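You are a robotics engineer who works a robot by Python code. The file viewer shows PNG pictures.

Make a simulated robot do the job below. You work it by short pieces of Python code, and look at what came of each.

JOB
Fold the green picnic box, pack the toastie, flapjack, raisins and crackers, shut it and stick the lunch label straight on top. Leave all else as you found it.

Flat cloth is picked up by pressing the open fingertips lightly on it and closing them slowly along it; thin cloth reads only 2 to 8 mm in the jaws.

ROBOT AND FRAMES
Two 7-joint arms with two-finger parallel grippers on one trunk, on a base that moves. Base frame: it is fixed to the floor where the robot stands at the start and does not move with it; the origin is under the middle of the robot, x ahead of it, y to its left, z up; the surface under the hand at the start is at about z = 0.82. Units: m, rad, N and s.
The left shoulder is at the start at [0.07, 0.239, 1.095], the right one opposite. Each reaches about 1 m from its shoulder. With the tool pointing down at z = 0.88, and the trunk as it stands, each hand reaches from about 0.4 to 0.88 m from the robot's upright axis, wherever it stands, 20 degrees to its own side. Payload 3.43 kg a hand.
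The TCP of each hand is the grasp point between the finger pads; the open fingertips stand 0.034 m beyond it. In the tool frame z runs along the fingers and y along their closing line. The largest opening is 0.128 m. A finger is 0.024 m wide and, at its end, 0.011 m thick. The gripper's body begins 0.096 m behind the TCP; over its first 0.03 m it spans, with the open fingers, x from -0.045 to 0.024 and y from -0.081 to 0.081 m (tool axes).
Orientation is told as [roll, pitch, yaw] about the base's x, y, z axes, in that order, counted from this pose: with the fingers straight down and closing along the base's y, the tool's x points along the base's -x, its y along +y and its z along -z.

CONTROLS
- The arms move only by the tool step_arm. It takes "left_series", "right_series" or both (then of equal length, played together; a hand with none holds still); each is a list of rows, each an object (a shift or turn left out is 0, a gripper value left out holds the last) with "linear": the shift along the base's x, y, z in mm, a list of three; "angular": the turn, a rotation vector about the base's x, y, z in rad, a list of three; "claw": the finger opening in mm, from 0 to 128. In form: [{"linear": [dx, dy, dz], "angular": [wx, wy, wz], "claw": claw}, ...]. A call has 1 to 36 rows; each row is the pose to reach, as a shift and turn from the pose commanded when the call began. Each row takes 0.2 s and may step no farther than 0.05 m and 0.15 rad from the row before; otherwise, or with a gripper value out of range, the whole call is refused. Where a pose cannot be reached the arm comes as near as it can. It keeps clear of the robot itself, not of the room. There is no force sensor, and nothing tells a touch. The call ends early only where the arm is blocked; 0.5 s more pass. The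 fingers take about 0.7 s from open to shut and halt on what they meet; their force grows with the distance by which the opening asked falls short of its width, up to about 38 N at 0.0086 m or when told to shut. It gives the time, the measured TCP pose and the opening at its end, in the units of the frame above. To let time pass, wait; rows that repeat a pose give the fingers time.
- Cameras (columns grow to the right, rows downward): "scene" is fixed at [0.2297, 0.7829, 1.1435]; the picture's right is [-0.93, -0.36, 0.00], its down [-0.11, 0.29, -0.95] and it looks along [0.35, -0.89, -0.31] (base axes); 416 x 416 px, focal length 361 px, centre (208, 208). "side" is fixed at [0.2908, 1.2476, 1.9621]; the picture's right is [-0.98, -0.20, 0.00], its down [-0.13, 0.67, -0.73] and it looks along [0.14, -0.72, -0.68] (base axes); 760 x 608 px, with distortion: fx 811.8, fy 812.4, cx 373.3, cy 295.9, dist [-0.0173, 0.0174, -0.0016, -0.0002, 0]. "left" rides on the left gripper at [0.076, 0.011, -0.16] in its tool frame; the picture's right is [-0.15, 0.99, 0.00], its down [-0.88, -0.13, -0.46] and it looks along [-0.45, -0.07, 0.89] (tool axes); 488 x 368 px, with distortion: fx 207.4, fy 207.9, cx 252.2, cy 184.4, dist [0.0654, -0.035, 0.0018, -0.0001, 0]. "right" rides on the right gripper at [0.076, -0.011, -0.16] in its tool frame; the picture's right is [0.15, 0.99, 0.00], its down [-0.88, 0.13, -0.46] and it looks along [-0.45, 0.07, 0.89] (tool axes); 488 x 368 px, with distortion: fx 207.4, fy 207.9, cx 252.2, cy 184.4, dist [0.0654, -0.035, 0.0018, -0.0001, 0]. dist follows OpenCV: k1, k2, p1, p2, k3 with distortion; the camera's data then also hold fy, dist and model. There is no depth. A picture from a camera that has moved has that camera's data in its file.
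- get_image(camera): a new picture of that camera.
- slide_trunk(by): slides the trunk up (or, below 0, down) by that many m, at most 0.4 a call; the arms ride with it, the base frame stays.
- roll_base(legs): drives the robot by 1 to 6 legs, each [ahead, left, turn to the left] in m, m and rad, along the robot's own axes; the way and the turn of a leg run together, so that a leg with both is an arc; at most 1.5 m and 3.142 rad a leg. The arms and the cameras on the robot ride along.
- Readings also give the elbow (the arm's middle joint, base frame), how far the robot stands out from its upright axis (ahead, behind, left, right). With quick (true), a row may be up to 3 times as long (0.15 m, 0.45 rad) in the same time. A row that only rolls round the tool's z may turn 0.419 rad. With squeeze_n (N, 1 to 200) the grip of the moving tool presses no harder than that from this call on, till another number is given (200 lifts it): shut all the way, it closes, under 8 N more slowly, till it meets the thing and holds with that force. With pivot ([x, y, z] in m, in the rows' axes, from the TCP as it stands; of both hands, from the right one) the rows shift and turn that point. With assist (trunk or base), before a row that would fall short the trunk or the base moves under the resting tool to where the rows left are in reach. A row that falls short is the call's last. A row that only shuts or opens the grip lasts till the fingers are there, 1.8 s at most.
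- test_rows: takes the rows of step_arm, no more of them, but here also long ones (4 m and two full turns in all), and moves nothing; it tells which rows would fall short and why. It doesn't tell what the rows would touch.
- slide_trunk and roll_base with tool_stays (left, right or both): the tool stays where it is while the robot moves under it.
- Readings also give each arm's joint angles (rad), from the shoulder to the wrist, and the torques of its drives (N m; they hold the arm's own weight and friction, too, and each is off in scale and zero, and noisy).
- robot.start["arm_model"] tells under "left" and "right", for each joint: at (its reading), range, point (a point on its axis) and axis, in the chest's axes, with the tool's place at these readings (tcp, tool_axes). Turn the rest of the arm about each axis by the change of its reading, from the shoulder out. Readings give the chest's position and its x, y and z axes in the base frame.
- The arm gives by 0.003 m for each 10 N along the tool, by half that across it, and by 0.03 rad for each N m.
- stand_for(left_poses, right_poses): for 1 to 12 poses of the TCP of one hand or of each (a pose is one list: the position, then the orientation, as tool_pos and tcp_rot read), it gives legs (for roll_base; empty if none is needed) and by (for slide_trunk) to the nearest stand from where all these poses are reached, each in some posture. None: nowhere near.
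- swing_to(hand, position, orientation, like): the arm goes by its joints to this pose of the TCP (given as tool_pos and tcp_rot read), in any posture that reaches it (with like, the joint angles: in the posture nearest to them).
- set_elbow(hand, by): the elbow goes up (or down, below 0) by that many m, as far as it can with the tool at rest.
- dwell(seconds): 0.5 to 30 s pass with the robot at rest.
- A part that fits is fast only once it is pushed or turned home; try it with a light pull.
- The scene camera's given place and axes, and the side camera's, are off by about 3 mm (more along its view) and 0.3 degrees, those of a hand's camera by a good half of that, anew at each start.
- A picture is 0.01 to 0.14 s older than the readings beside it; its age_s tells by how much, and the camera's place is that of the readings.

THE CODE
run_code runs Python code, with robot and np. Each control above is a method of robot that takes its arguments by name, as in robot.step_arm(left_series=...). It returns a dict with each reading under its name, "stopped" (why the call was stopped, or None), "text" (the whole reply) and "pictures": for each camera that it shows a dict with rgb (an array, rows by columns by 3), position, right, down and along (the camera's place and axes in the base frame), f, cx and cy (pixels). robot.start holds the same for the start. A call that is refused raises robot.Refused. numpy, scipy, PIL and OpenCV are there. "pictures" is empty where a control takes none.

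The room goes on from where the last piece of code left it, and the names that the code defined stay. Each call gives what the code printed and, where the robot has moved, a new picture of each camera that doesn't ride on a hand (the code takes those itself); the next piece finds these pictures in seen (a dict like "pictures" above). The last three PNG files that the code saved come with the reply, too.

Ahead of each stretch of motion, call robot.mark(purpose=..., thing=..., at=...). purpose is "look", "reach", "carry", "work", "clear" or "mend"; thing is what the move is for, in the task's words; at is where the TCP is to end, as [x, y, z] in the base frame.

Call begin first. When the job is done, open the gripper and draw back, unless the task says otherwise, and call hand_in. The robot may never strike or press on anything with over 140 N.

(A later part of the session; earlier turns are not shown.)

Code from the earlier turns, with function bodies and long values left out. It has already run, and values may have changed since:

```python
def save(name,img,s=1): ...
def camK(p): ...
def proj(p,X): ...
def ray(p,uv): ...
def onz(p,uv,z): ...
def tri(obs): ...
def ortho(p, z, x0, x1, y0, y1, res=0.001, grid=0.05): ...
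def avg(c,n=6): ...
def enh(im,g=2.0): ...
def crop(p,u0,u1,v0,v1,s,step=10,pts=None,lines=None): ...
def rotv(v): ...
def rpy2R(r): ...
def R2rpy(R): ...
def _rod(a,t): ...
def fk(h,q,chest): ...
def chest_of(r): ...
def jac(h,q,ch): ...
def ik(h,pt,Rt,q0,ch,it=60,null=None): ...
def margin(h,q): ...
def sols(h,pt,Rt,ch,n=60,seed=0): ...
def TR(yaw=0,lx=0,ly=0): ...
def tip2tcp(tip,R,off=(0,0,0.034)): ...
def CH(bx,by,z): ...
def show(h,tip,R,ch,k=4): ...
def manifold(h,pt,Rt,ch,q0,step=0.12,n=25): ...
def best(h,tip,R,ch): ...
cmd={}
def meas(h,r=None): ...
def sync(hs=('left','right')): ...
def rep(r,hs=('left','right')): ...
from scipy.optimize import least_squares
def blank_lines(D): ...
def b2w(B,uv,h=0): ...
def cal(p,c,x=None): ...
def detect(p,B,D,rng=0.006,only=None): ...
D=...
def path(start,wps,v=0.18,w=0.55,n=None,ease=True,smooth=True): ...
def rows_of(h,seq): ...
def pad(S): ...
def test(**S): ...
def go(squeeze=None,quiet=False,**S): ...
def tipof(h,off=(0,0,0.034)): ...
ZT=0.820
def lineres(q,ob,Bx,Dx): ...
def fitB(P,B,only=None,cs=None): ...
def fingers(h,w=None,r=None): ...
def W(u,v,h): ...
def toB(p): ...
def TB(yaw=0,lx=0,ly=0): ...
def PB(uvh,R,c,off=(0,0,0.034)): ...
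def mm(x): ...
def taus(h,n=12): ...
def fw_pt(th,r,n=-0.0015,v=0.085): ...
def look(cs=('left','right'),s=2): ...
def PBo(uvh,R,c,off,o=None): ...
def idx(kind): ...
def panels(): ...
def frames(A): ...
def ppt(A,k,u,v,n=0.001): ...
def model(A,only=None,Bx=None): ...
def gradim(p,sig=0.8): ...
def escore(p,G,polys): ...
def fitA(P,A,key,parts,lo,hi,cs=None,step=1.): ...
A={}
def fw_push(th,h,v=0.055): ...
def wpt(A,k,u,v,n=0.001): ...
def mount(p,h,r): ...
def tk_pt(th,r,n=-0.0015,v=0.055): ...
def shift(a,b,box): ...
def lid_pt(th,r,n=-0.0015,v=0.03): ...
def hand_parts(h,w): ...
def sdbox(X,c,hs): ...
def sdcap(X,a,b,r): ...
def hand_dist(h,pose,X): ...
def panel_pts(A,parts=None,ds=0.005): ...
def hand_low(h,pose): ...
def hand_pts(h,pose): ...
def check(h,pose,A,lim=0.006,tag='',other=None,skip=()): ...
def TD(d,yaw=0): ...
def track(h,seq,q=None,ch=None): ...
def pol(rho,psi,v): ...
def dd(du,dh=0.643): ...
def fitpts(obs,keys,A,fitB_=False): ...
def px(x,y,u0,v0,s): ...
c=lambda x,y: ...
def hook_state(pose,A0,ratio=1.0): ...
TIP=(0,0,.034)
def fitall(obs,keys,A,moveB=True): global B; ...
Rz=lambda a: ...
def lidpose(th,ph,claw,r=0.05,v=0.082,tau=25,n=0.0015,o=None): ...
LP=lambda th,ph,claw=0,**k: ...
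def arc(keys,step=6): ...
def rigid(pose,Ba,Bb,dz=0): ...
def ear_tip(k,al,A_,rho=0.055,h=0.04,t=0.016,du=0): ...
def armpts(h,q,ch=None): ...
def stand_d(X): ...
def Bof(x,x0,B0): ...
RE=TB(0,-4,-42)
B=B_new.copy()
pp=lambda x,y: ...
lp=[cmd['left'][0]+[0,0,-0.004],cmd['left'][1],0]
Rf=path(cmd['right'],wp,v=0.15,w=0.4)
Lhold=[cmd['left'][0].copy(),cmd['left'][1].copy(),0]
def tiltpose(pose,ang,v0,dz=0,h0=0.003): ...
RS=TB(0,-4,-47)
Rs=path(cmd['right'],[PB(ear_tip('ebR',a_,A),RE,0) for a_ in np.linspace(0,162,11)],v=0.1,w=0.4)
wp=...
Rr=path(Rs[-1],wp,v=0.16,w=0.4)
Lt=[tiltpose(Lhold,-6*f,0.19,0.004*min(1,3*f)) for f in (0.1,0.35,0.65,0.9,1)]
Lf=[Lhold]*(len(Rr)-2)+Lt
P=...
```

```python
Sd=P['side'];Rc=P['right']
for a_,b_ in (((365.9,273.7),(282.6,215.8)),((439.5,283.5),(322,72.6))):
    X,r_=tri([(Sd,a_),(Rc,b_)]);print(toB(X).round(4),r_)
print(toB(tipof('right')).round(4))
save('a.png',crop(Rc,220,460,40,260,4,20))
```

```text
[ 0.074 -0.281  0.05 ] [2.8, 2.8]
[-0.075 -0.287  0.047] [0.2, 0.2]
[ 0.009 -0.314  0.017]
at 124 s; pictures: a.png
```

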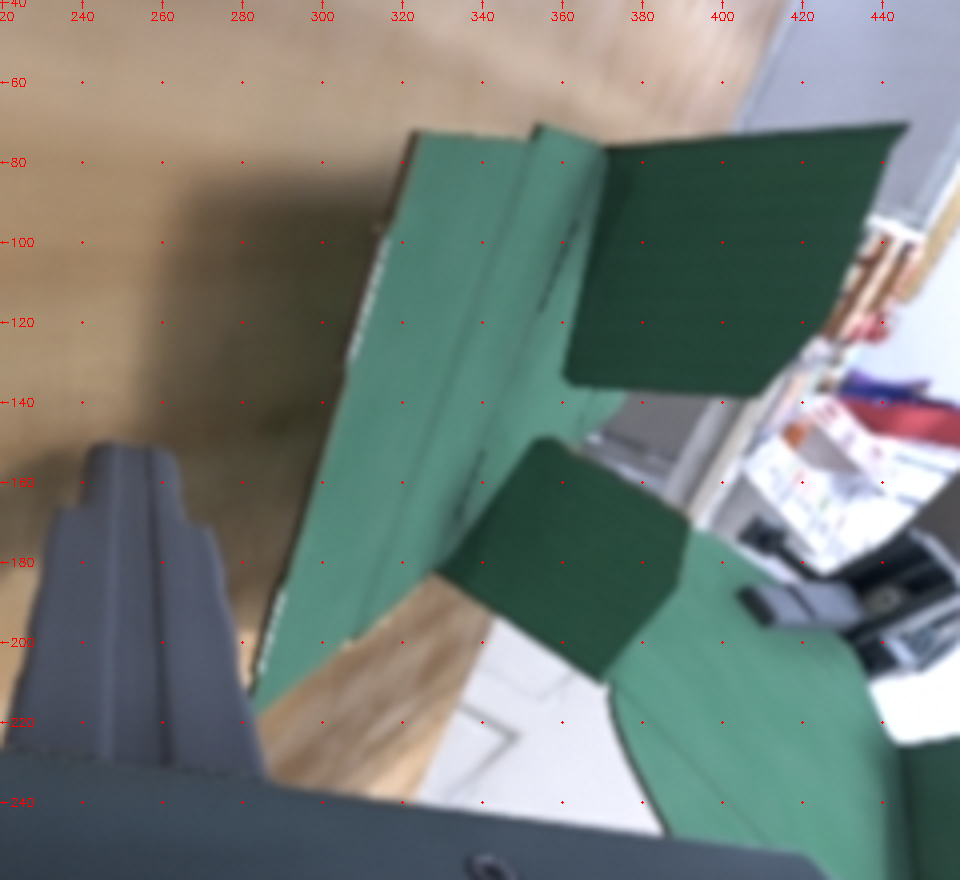

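```python
L1_,LR_,L2_=D['r1']-D['b'],D['r2']-D['r1'],D['it']-D['r2']
e2=lambda a:np.array([np.cos(np.radians(a)),np.sin(np.radians(a))])
def chain(ts,be,d,n=0.0015):
    """(w,h) of a point on the inner wall's outer face, d from the roll"""
    return np.array([0,0.0015])+L1_*e2(ts)+LR_*e2(ts+be/2)+d*e2(ts+be)+n*e2(ts+be-90)
def tilt2(q,ang,w0=-(0.126+0.19),h0=0.003):
    c_,s_=np.cos(np.radians(ang)),np.sin(np.radians(ang));x=q-[w0,h0];return np.array([w0+c_*x[0]-s_*x[1],h0+s_*x[0]+c_*x[1]])
def pushtip(ts,be,lam,d=0.05,tl=0):
    """(w,h) of the shut tip's centre; lam = lean of the tool outward from upright"""
    ax=e2(90-lam);up=e2(180-lam);ga=ts+be+tl
    if ga<90-lam: return tilt2(chain(ts,be,L2_),tl)-(L2_-d)*ax-0.011*up
    q=tilt2(chain(ts,be,d),tl);nn=e2(ga+90)
    if ga<=180-lam: return q-0.011*up
    return q-0.011*up*1+0.022*np.sin(np.radians(ga-(180-lam)))*(-nn)
def SP(wh,lam,claw=0,s=-1,u=0.01,off=TIP,lx=-4): return PB((u,s*(D['b']+wh[0]),wh[1]),TB(0,lx,s*lam),claw,off)
cf=[(-0.8,0,6),(5,5,5),(11,11,3.5),(17,17,1.8),(24,24,0),(31,31,0),(38,37,0),(45,43,0)]
for ts,be,tl in cf: print(ts,be,tl,pushtip(ts,be,47,tl=tl).round(4))
Rin=path(cmd['right'],[SP((0.149,0.0158),47)],v=0.09)
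Rup=[SP(pushtip(ts,be,47,tl=tl),47) for ts,be,tl in cf[1:]]
Lsq=[Lhold[0]+Rz(B[2])@[-0.0136,0,0.0014],Lhold[1],0]
Lf=[cmd['left']]*len(Rin)+[tiltpose(Lhold,-tl,0.19,0.004*min(1,tl/2)) for _,_,tl in cf[1:5]]+[Lhold]+path(Lhold,[Lsq],n=3)
if test(right=Rin+Rup,left=Lf):
    robot.mark(purpose='work',thing='right side wall of the green picnic box',at=Rup[-1][0].tolist())
    go(right=Rin+Rup,left=Lf)
    A.update(back=88,lid=-25,outR=45,rolR=21.5,innR=21.5,ebR=80,efR=80)
    P=look()
    save('a.png',np.hstack([crop(P[c],0,488,0,300,1.9,0,lines=model(A)) for c in ('left','right')]))
    save('b.png',np.hstack([crop(P['side'],300,470,220,390,5,20,lines=model(A)),crop(P['side'],300,470,220,390,5,0)]))
```

```text
-0.8 0 6 [0.147 0.021]
5 5 5 [0.145 0.036]
11 11 3.5 [0.139 0.048]
17 17 1.8 [0.131 0.057]
24 24 0 [0.119 0.065]
31 31 0 [0.104 0.082]
38 37 0 [0.087 0.095]
45 43 0 [0.069 0.104]
TEST 12 rows: every row is in reach
left [0.5922, 0.4233, 0.9593] open 2.4 err mm [-0.2  0.8  6.5] rot [-0.    -0.001 -0.004] 
    q [ 0.71  0.83 -0.84  1.25  2.25 -1.48 -1.19] elbow [0.305 0.689 1.117] tau [17.97 13.27  1.62  1.35 -0.33 -0.71 -0.17]
right [0.4842, 0.09, 0.9475] open 0.0 err mm [-1.2 -0.5  0. ] rot [-0.001  0.002 -0.001] 
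    q [ 0.47  0.68 -0.79  2.11  1.26 -1.15  0.95] elbow [ 0.266 -0.343  1.032] tau [20.17  9.22  7.26  6.49  0.51  0.89  0.31]
  t 127.2 base [0.019, 0.1554, 0.004] chest [0.0246, 0.1529, 1.3344]
at 127 s; pictures: scene, side, a.png, b.png
```

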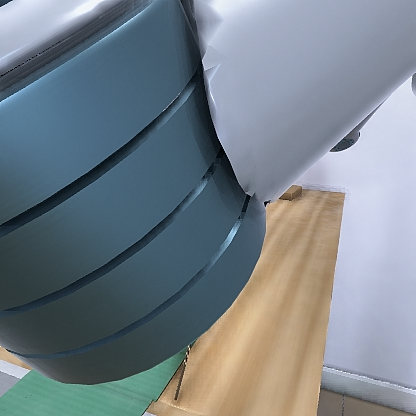

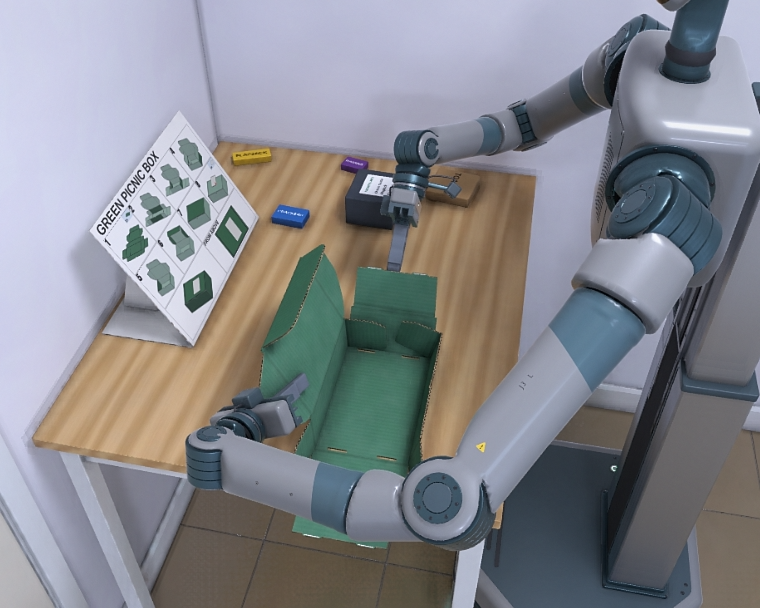

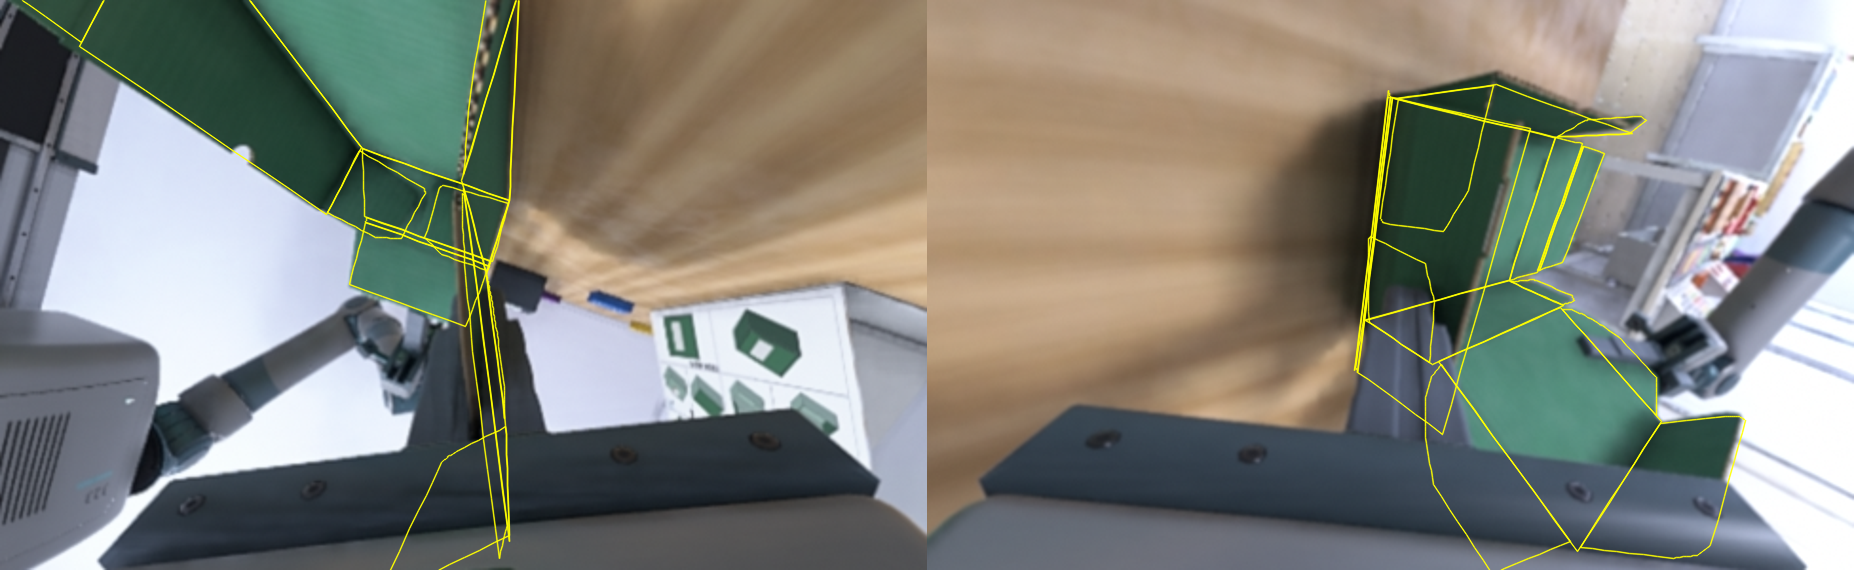

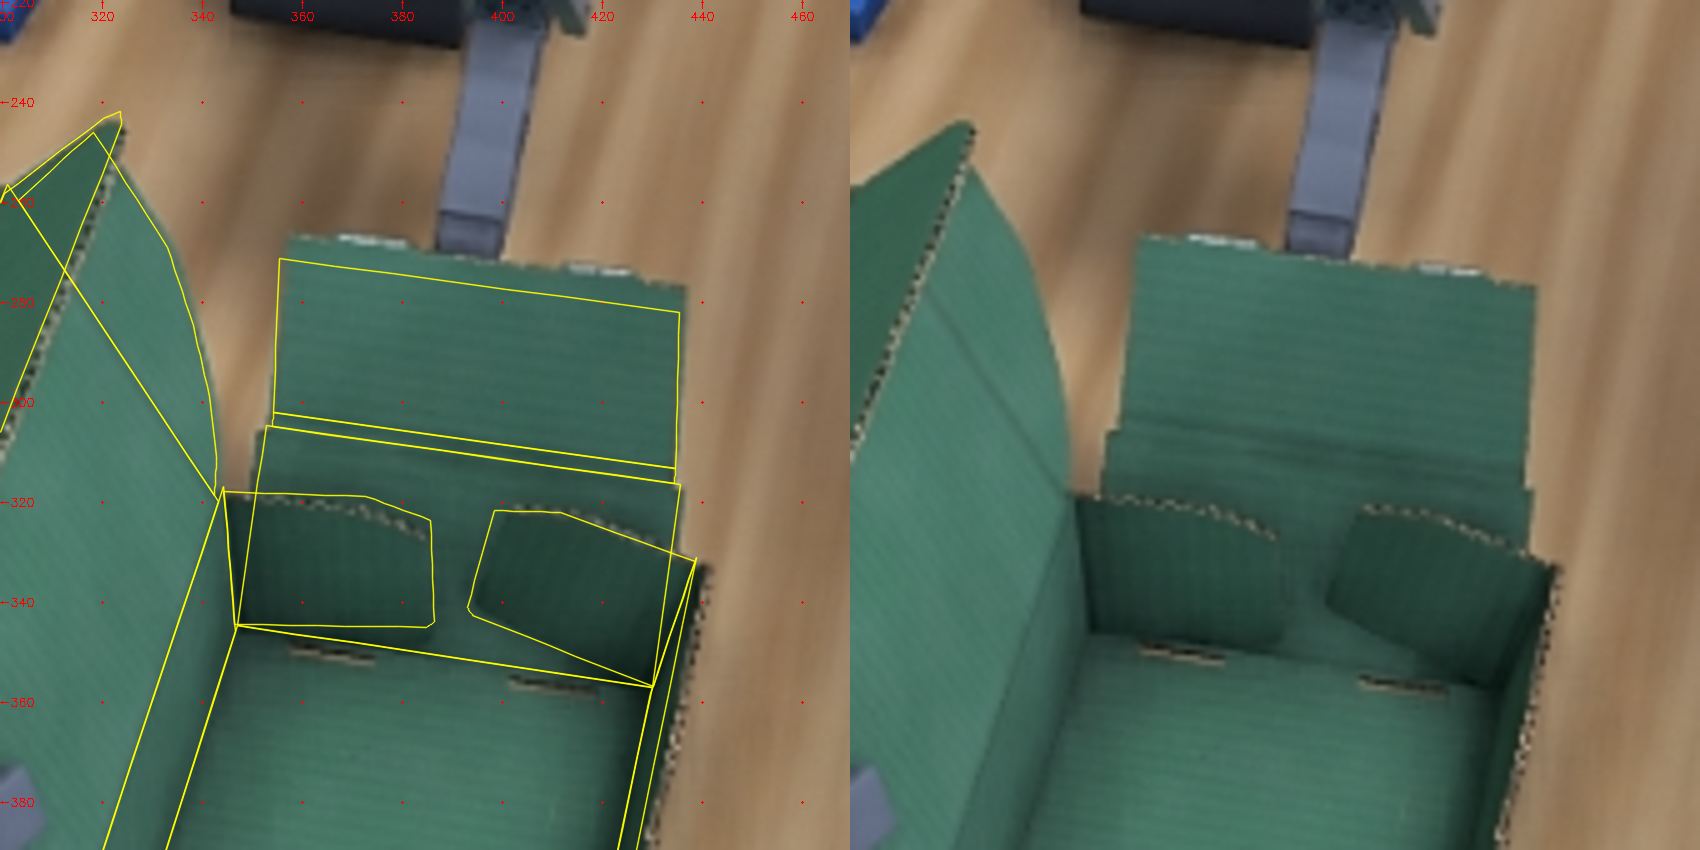

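```python
def fitside(obs,A,n='R',moveB=True):
    global B
    def f(x):
        A_={**A,'out'+n:x[0],'rol'+n:x[1]/2,'inn'+n:x[1]/2};Bx=np.r_[x[2:5],B[3]] if moveB else B;o=[]
        for p,uv,k,q in obs:
            X=ppt(A_,k,*q);Y=b2w(Bx,X[:2])[0];Y[2]=ZT+X[2];o.append(proj(p,Y)-np.array(uv))
        return np.concatenate(o)
    s=least_squares(f,[A['out'+n],A['rol'+n]+A['inn'+n]]+list(B[:3]),x_scale=[.3,.3,1e-3,1e-3,3e-3]);x=s.x
    A.update({'out'+n:round(x[0],1),'rol'+n:round(x[1]/2,1),'inn'+n:round(x[1]/2,1)})
    if moveB: B=np.r_[x[2:5],B[3]]
    print('outer %.1f roll %.1f'%(x[0],x[1]),B.round(4).tolist(),s.fun.round(1))
Sd=P['side'];Rc=P['right'];pp=lambda x,y:px(x,y,300,220,5)
obs=[(Sd,pp(289,236),'innR',(.076,-.288)),(Sd,pp(686,286),'innR',(-.076,-.288)),(Sd,pp(257,431),'outR',(.0815,-.2045)),(Sd,pp(682,490),'outR',(-.0815,-.2045)),
 (Sd,pp(290,649),'base',(.060,-.1195,.0025)),(Sd,pp(376,660),'base',(.026,-.1195,.0025)),(Sd,pp(510,681),'base',(-.026,-.1195,.0025)),(Sd,pp(597,692),'base',(-.060,-.1195,.0025)),
 (Rc,px(1520-927,124,0,0,1.9),'innR',(-.076,-.288))]
fitside(obs,A)
save('a.png',crop(Rc,200,420,20,260,4,0,lines=model(A)+fingers('right')))
save('b.png',crop(Sd,290,470,240,480,4,0,lines=model(A)+fingers('right')))
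print(toB(tipof('right')))
```

```text
outer 52.2 roll 19.9 [0.4749, 0.3128, 0.0079, 0.8225] [-0.5 -0.2 -0.1 -0.2  0.9  0.3 -0.4 -0.3 -0.2  0.  -0.1  0.3 -0.2 -0.2 -0.1  0.1  0.1 -0.2]
[ 0.009 -0.198  0.104]
at 127 s; pictures: a.png, b.png
```

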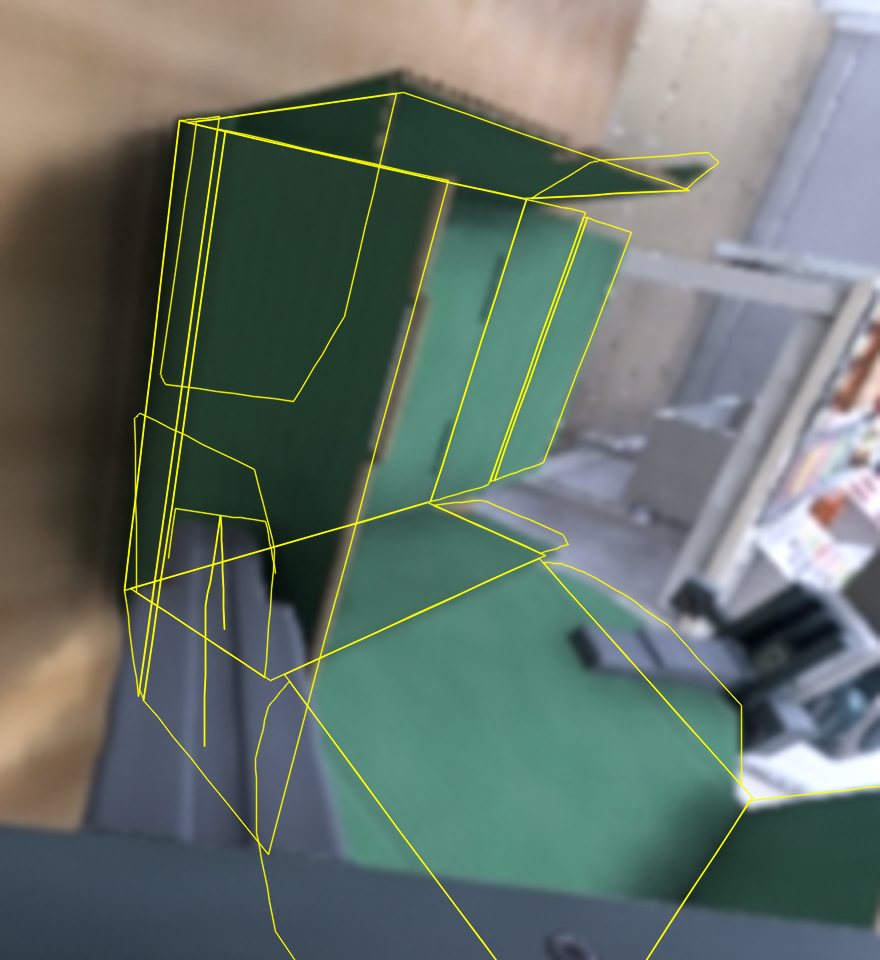

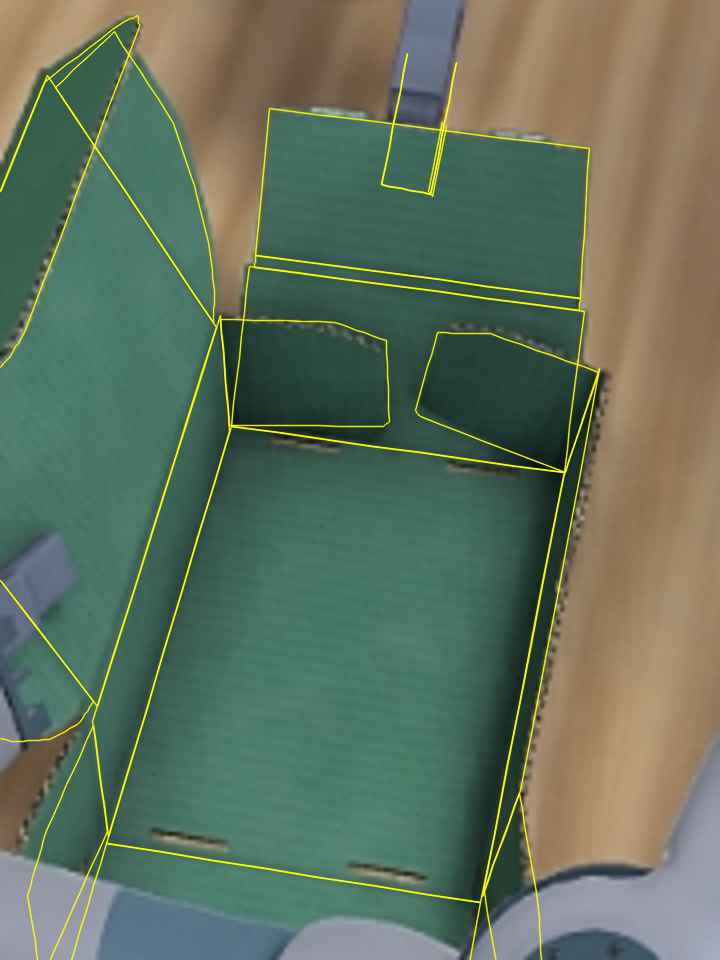

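```python
def rollpose(ts,be,lam,d,s=-1,gap=0.002,c=None,u=0.008,lx=-4):
    """inner finger pushes the inner wall at d; outer finger stands gap outside the outer wall"""
    up=e2(180-lam);ga=ts+be;q=chain(ts,be,d)
    pc=q-0.011*up if ga<=180-lam else q          # pad-side corner of the inner finger
    if c is None: c=(0.0015+gap-pc[0])/-up[0]
    return SP(pc-up*c/2,lam,c*1000,s,u,lx=lx)
st=[(60,22,47,.0455,0.004),(68,25,47,.0455,0.014),(76,27,47,.0455,0.026),(84,30,47,.0455,0.038),(90,34,46,.0455,0.048),(90.5,46,45,.036,0.054),(90.5,58,43,.037,None),(90.5,70,40,.038,None),(90.5,82,37,.039,None),(90.5,94,33,.040,None)]
Rf=[rollpose(ts,be,lam,d,c=c_,gap=0.003) for ts,be,lam,d,c_ in st]
for (ts,be,lam,d,c_),x in zip(st,Rf):
    A_={**A,'outR':ts,'rolR':be/2,'innR':be/2,'efR':88,'ebR':88}
    check('right',x,A_,lim=0.008,tag='%s %s c %.0f %s'%(ts,be,x[2],toB(x[0]+x[1]@TIP).round(3)),other=cmd['left'])
Rf=path(cmd['right'],Rf,v=0.07,w=0.3)
print(len(Rf));test(right=Rf)
```

```text
60 22 c 4 [ 0.008 -0.184  0.11 ] tip+/innR 1.9
68 25 c 14 [ 0.008 -0.168  0.112] tip+/innR 2.0
76 27 c 26 [ 0.008 -0.153  0.111] tip+/innR 2.1
84 30 c 38 [ 0.008 -0.137  0.106] tip+/innR 2.2
90 34 c 48 [ 0.008 -0.124  0.099] tip+/innR 1.8
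90.5 46 c 54 [ 0.008 -0.117  0.092] tip+/innR 1.3
90.5 58 c 53 [ 0.008 -0.111  0.088] tip-/ebR 5.8; tip-/outR 4.9; tip+/innR 1.3
90.5 70 c 57 [ 0.008 -0.109  0.08 ] tip-/ebR 5.1; tip-/outR 5.2; tip+/innR 1.5
90.5 82 c 60 [ 0.008 -0.107  0.073] tip-/ebR 5.1; tip-/outR 4.8; tip+/innR 2.2
90.5 94 c 59 [ 0.008 -0.106  0.066] tip-/ebR 5.2; tip-/outR 4.8; tip+/innR 2.4
11
TEST 11 rows: every row is in reach
at 127 s; pictures: scene, side
```

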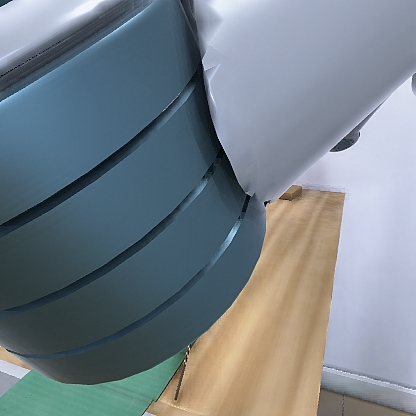

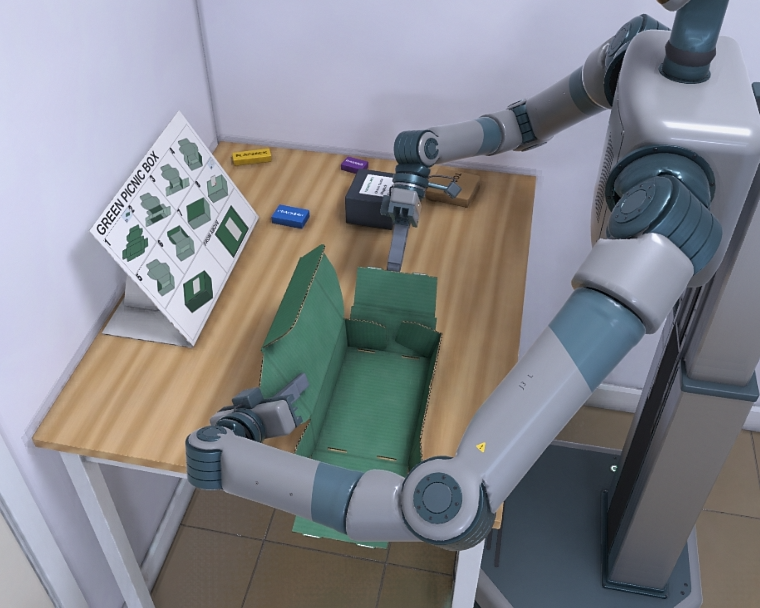

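```python
def qclaw(seq,c0):
    out=[]
    for p,R,c_ in seq:
        if abs(c_-c0)>=3.5 or (c_==0): c0=c_
        out.append([p,R,c0])
    return out
Rf=qclaw(Rf,0);print([round(x[2],1) for x in Rf])
robot.mark(purpose='work',thing='right side wall of the green picnic box',at=Rf[-1][0].tolist())
go(right=Rf)
A.update(outR=90,rolR=47,innR=47,efR=88,ebR=89)
P=look()
save('a.png',np.hstack([crop(P[c],100,450,0,260,2.6,0,lines=model(A)) for c in ('left','right')]))
save('b.png',np.hstack([crop(P['side'],300,470,260,430,5,20,lines=model(A)),crop(P['side'],300,470,260,430,5,0)]))
```

```text
[0, 7.3, 16.2, 26.9, 36.6, 46.3, 53.9, 53.9, 58.9, 58.9, 58.9]
left [0.5905, 0.4234, 0.9585] open 2.4 err mm [-1.9  0.9  5.7] rot [-0.     0.    -0.008] 
    q [ 0.71  0.83 -0.84  1.24  2.24 -1.48 -1.19] elbow [0.309 0.69  1.117] tau [17.69 12.15  4.17  1.53 -0.36 -0.64 -0.09]
right [0.48, 0.1887, 0.9194] open 59.3 err mm [-1.9  0.1  4.7] rot [ 0.009 -0.001 -0.004] 
    q [ 0.59  0.41 -0.99  2.06  0.92 -1.39  1.22] elbow [ 0.329 -0.233  1.011] tau [19.53  1.94  3.67  4.37  0.22  0.07  0.15]
  t 129.7 base [0.019, 0.1554, 0.004] chest [0.0226, 0.1532, 1.333]
at 130 s; pictures: scene, side, a.png, b.png
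```

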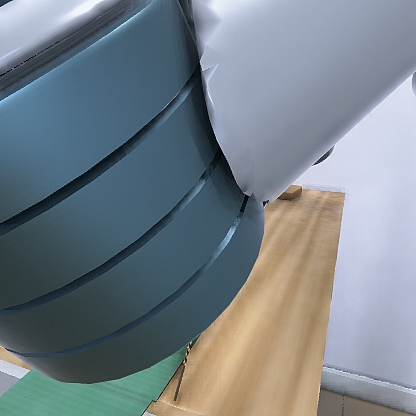

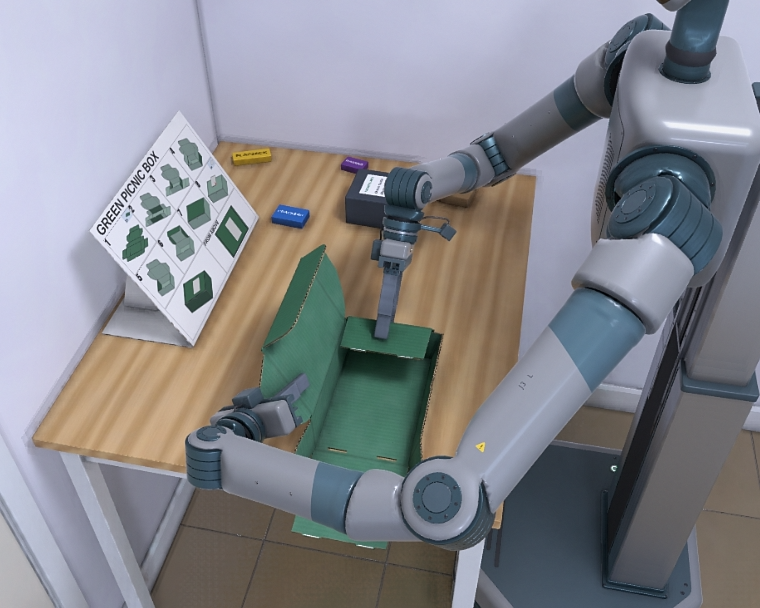

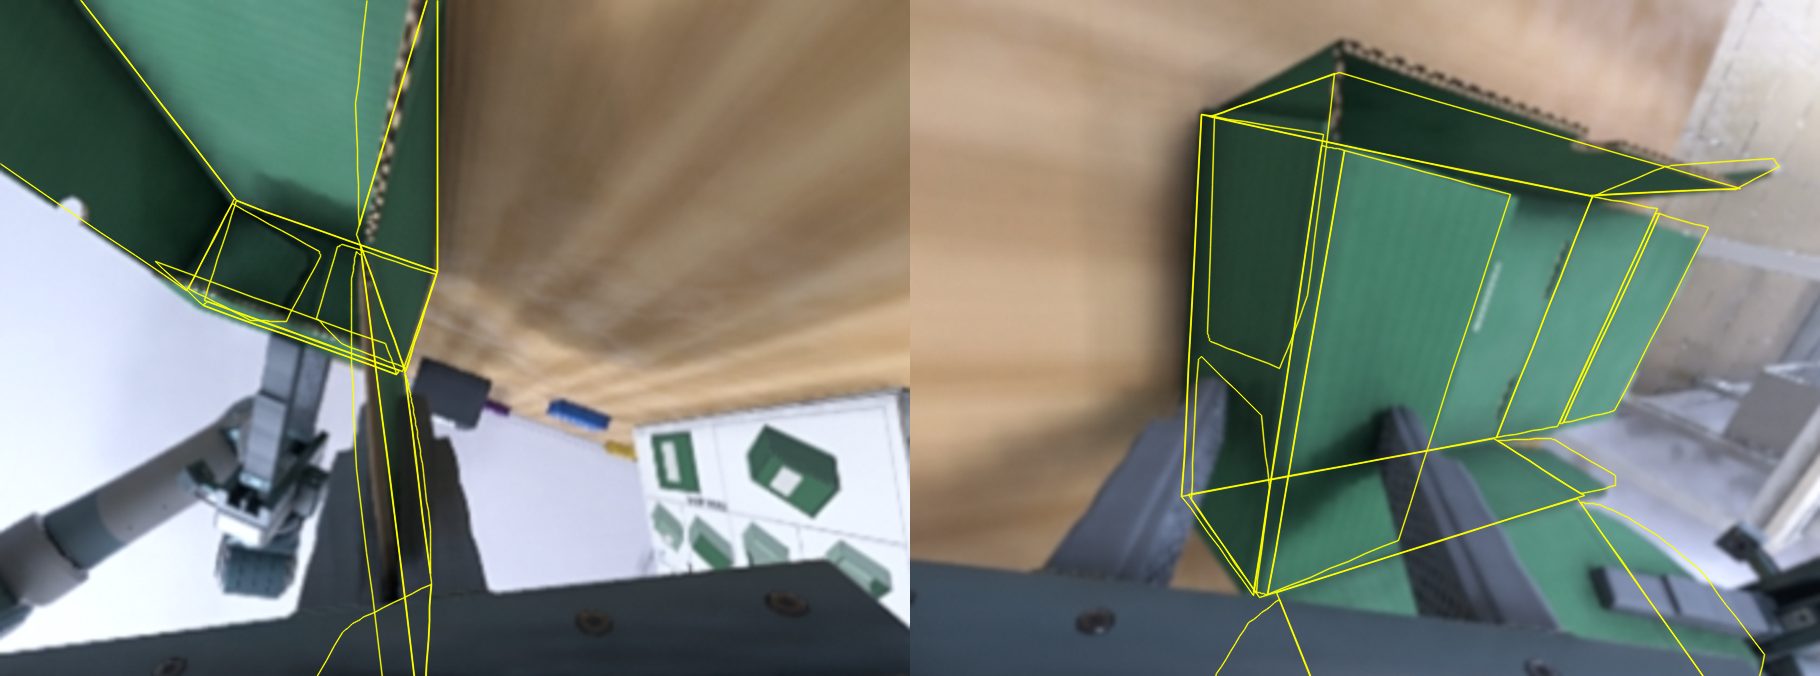

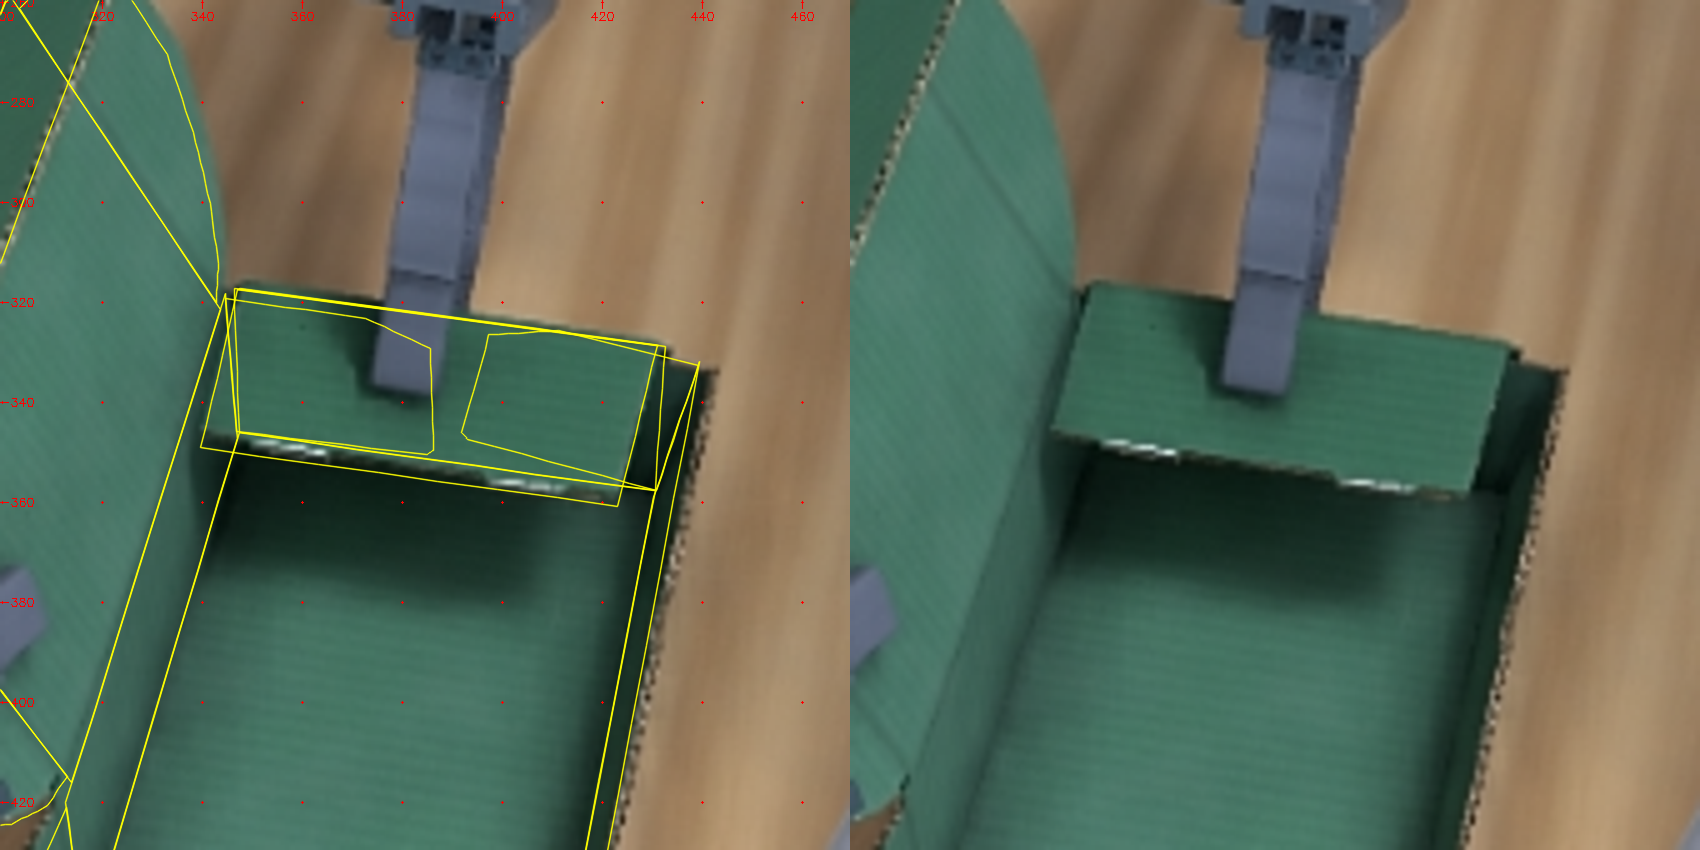

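```python
fitA(P,A,'front',['front'],65,90,('side','right','scene','left'))
def bright(p,g=0.55):
    q=dict(p);q['rgb']=(255*(p['rgb']/255.)**g).astype(np.uint8);return q
Lc=cal(avg('left',8),'left');Rc=cal(avg('right',8),'right')
save('a.png',np.hstack([crop(bright(Lc),150,280,55,165,7,10),crop(bright(Lc),150,280,55,165,7,0,lines=model(A))]))
save('b.png',np.hstack([crop(bright(Rc),190,360,0,130,5.4,10),crop(bright(Rc),190,360,0,130,5.4,0,lines=model(A))]))
```

```text
front 78.0 {'side': 79.0, 'right': 78.0, 'scene': 65.0, 'left': 75.0}
at 130 s; pictures: a.png, b.png
```

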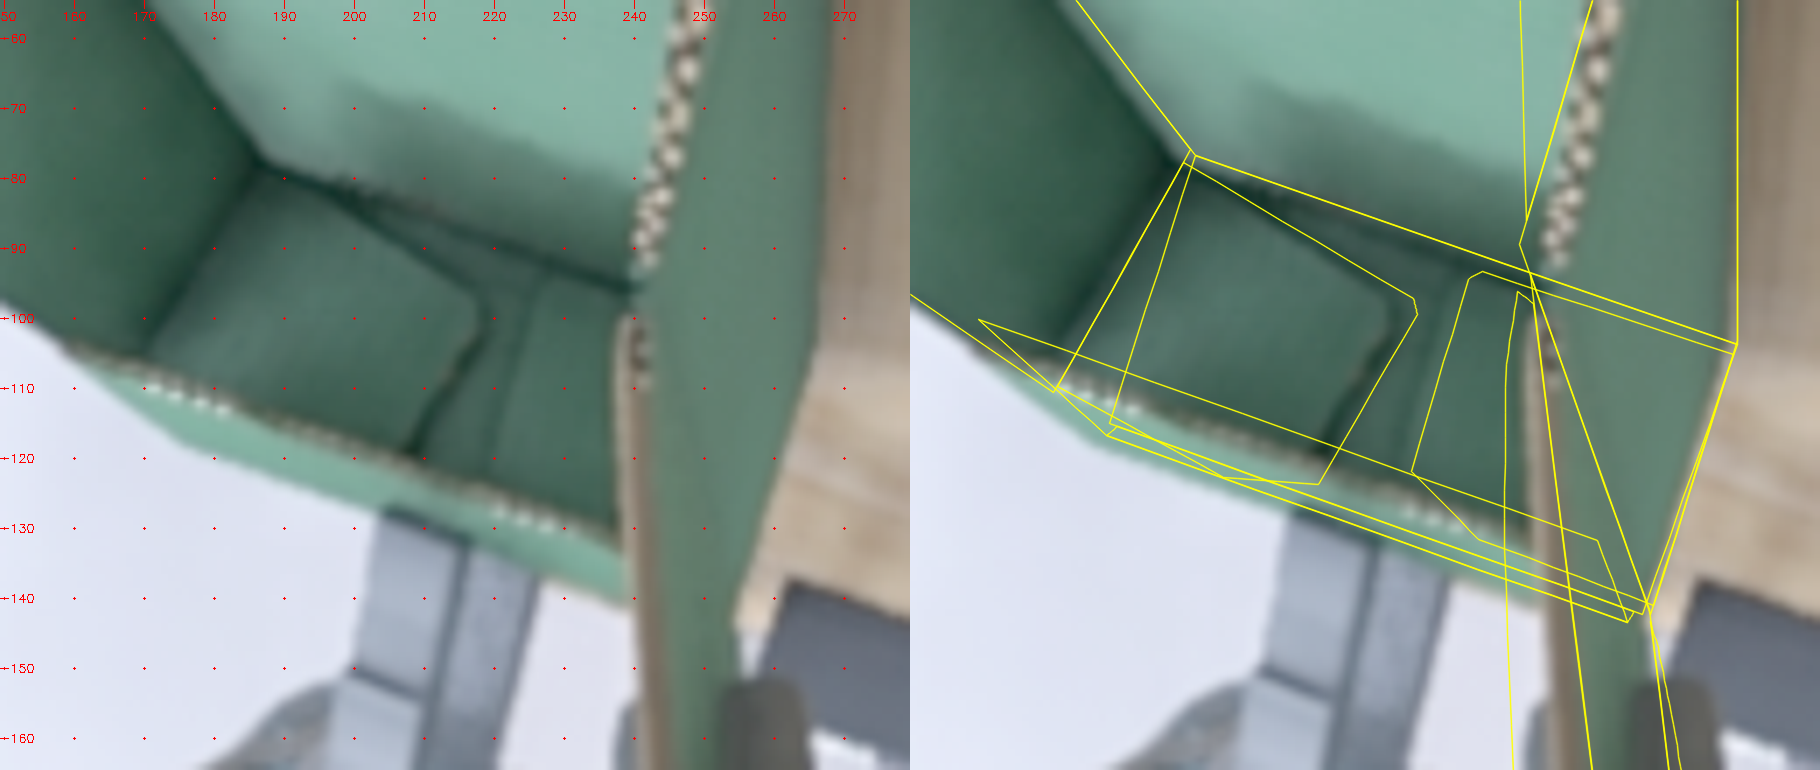

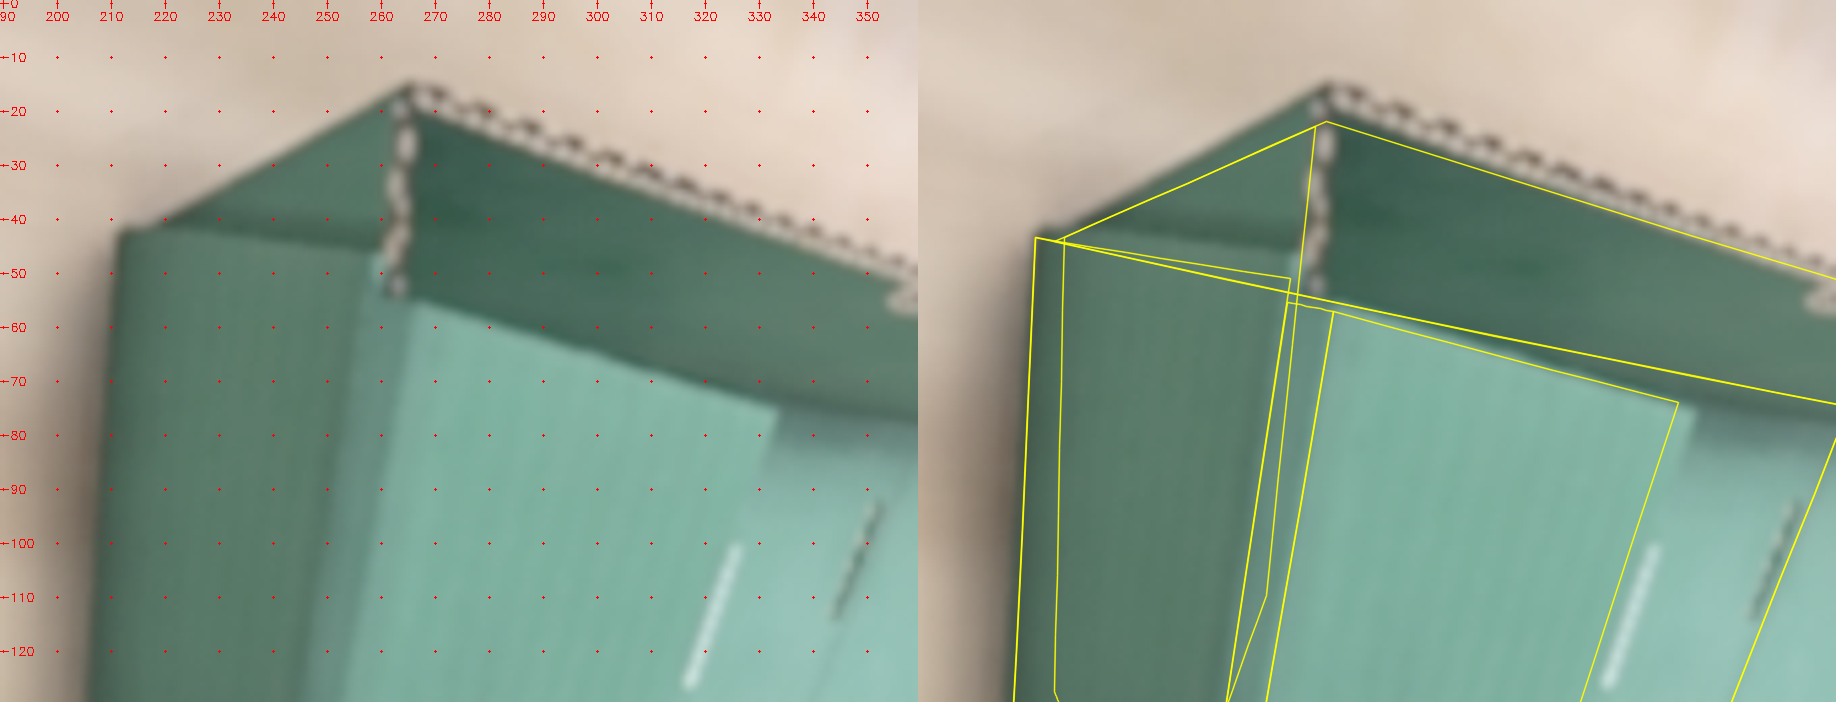

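```python
st=[(90.5,106,29,.041,-3.5),(90.5,118,24,.042,-3),(90.5,130,19,.044,-2),(90.5,141,13.5,.046,-1.5),(90.5,151,8.5,.048,-1),(90.5,160,4,.049,0)]
Rf=[rollpose(ts,be,lam,d,gap=0.002,u=0.008,lx=lx) for ts,be,lam,d,lx in st]
for (ts,be,lam,d,c_),x in zip(st,Rf):
    A_={**A,'outR':ts,'rolR':be/2,'innR':be/2,'efR':90,'ebR':90}
    check('right',x,A_,lim=0.012,tag='%s %s c %.0f %s'%(ts,be,x[2],toB(x[0]+x[1]@TIP).round(3)),other=cmd['left'],skip=('efR','ebR'))
Rf=qclaw(path(cmd['right'],Rf,v=0.05,w=0.3),cmd['right'][2]);print([round(x[2],1) for x in Rf])
if test(right=Rf):
    robot.mark(purpose='work',thing='right inner wall of the green picnic box',at=Rf[-1][0].tolist())
    go(right=Rf)
    A.update(outR=90,rolR=79,innR=79,efR=90,ebR=90,front=82)
    P=look()
    save('a.png',np.hstack([crop(bright(P['left']),150,280,45,165,6.5,10),crop(bright(P['right']),160,370,0,195,4,10)]))
    save('b.png',np.hstack([crop(P['side'],300,470,260,430,5,20,lines=model(A)),crop(bright(P['side']),300,470,260,430,5,0)]))
```

```text
90.5 106 c 56 [ 0.008 -0.105  0.06 ] tip-/outR 4.0; tip+/innR 1.9
90.5 118 c 51 [ 0.008 -0.106  0.054] tip-/outR 4.0; tip+/innR 1.5
90.5 130 c 47 [ 0.008 -0.108  0.047] tip-/outR 3.8; tip+/innR 2.2
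90.5 141 c 41 [ 0.008 -0.11   0.042] tip-/outR 4.2; tip+/innR 2.3
90.5 151 c 35 [ 0.008 -0.112  0.037] tip-/outR 3.8; fing-/outR 9.3; fing-/rolR 10.7; tip+/innR 1.7
90.5 160 c 28 [ 0.008 -0.116  0.034] tip-/outR 3.9; fing-/outR 6.6; fing-/rolR 7.4; tip+/innR 1.9; fing+/innR 11.3
[58.9, 55.0, 55.0, 49.2, 49.2, 42.6, 38.9, 34.9, 30.3, 30.3]
TEST 10 rows: every row is in reach
left [0.5888, 0.4236, 0.9583] open 2.4 err mm [-3.6  1.1  5.5] rot [ 0.002 -0.002 -0.007] 
    q [ 0.72  0.82 -0.85  1.23  2.24 -1.49 -1.19] elbow [0.309 0.69  1.114] tau [19.29 15.56  5.53  1.28 -0.37 -0.72 -0.11]
right [0.4824, 0.2017, 0.9171] open 40.8 err mm [-1.4  6.8 28.9] rot [ 0.069 -0.01  -0.003] 
    q [ 0.83  0.22 -1.21  1.9   0.92 -1.77  1.42] elbow [ 0.411 -0.154  1.059] tau [ -4.58  21.22 -10.01 -20.27  -1.64  -3.36   0.14]
  t 132.3 base [0.0189, 0.1555, 0.005] chest [0.0171, 0.1526, 1.3336]
at 138 s; pictures: scene, side, a.png, b.png
```

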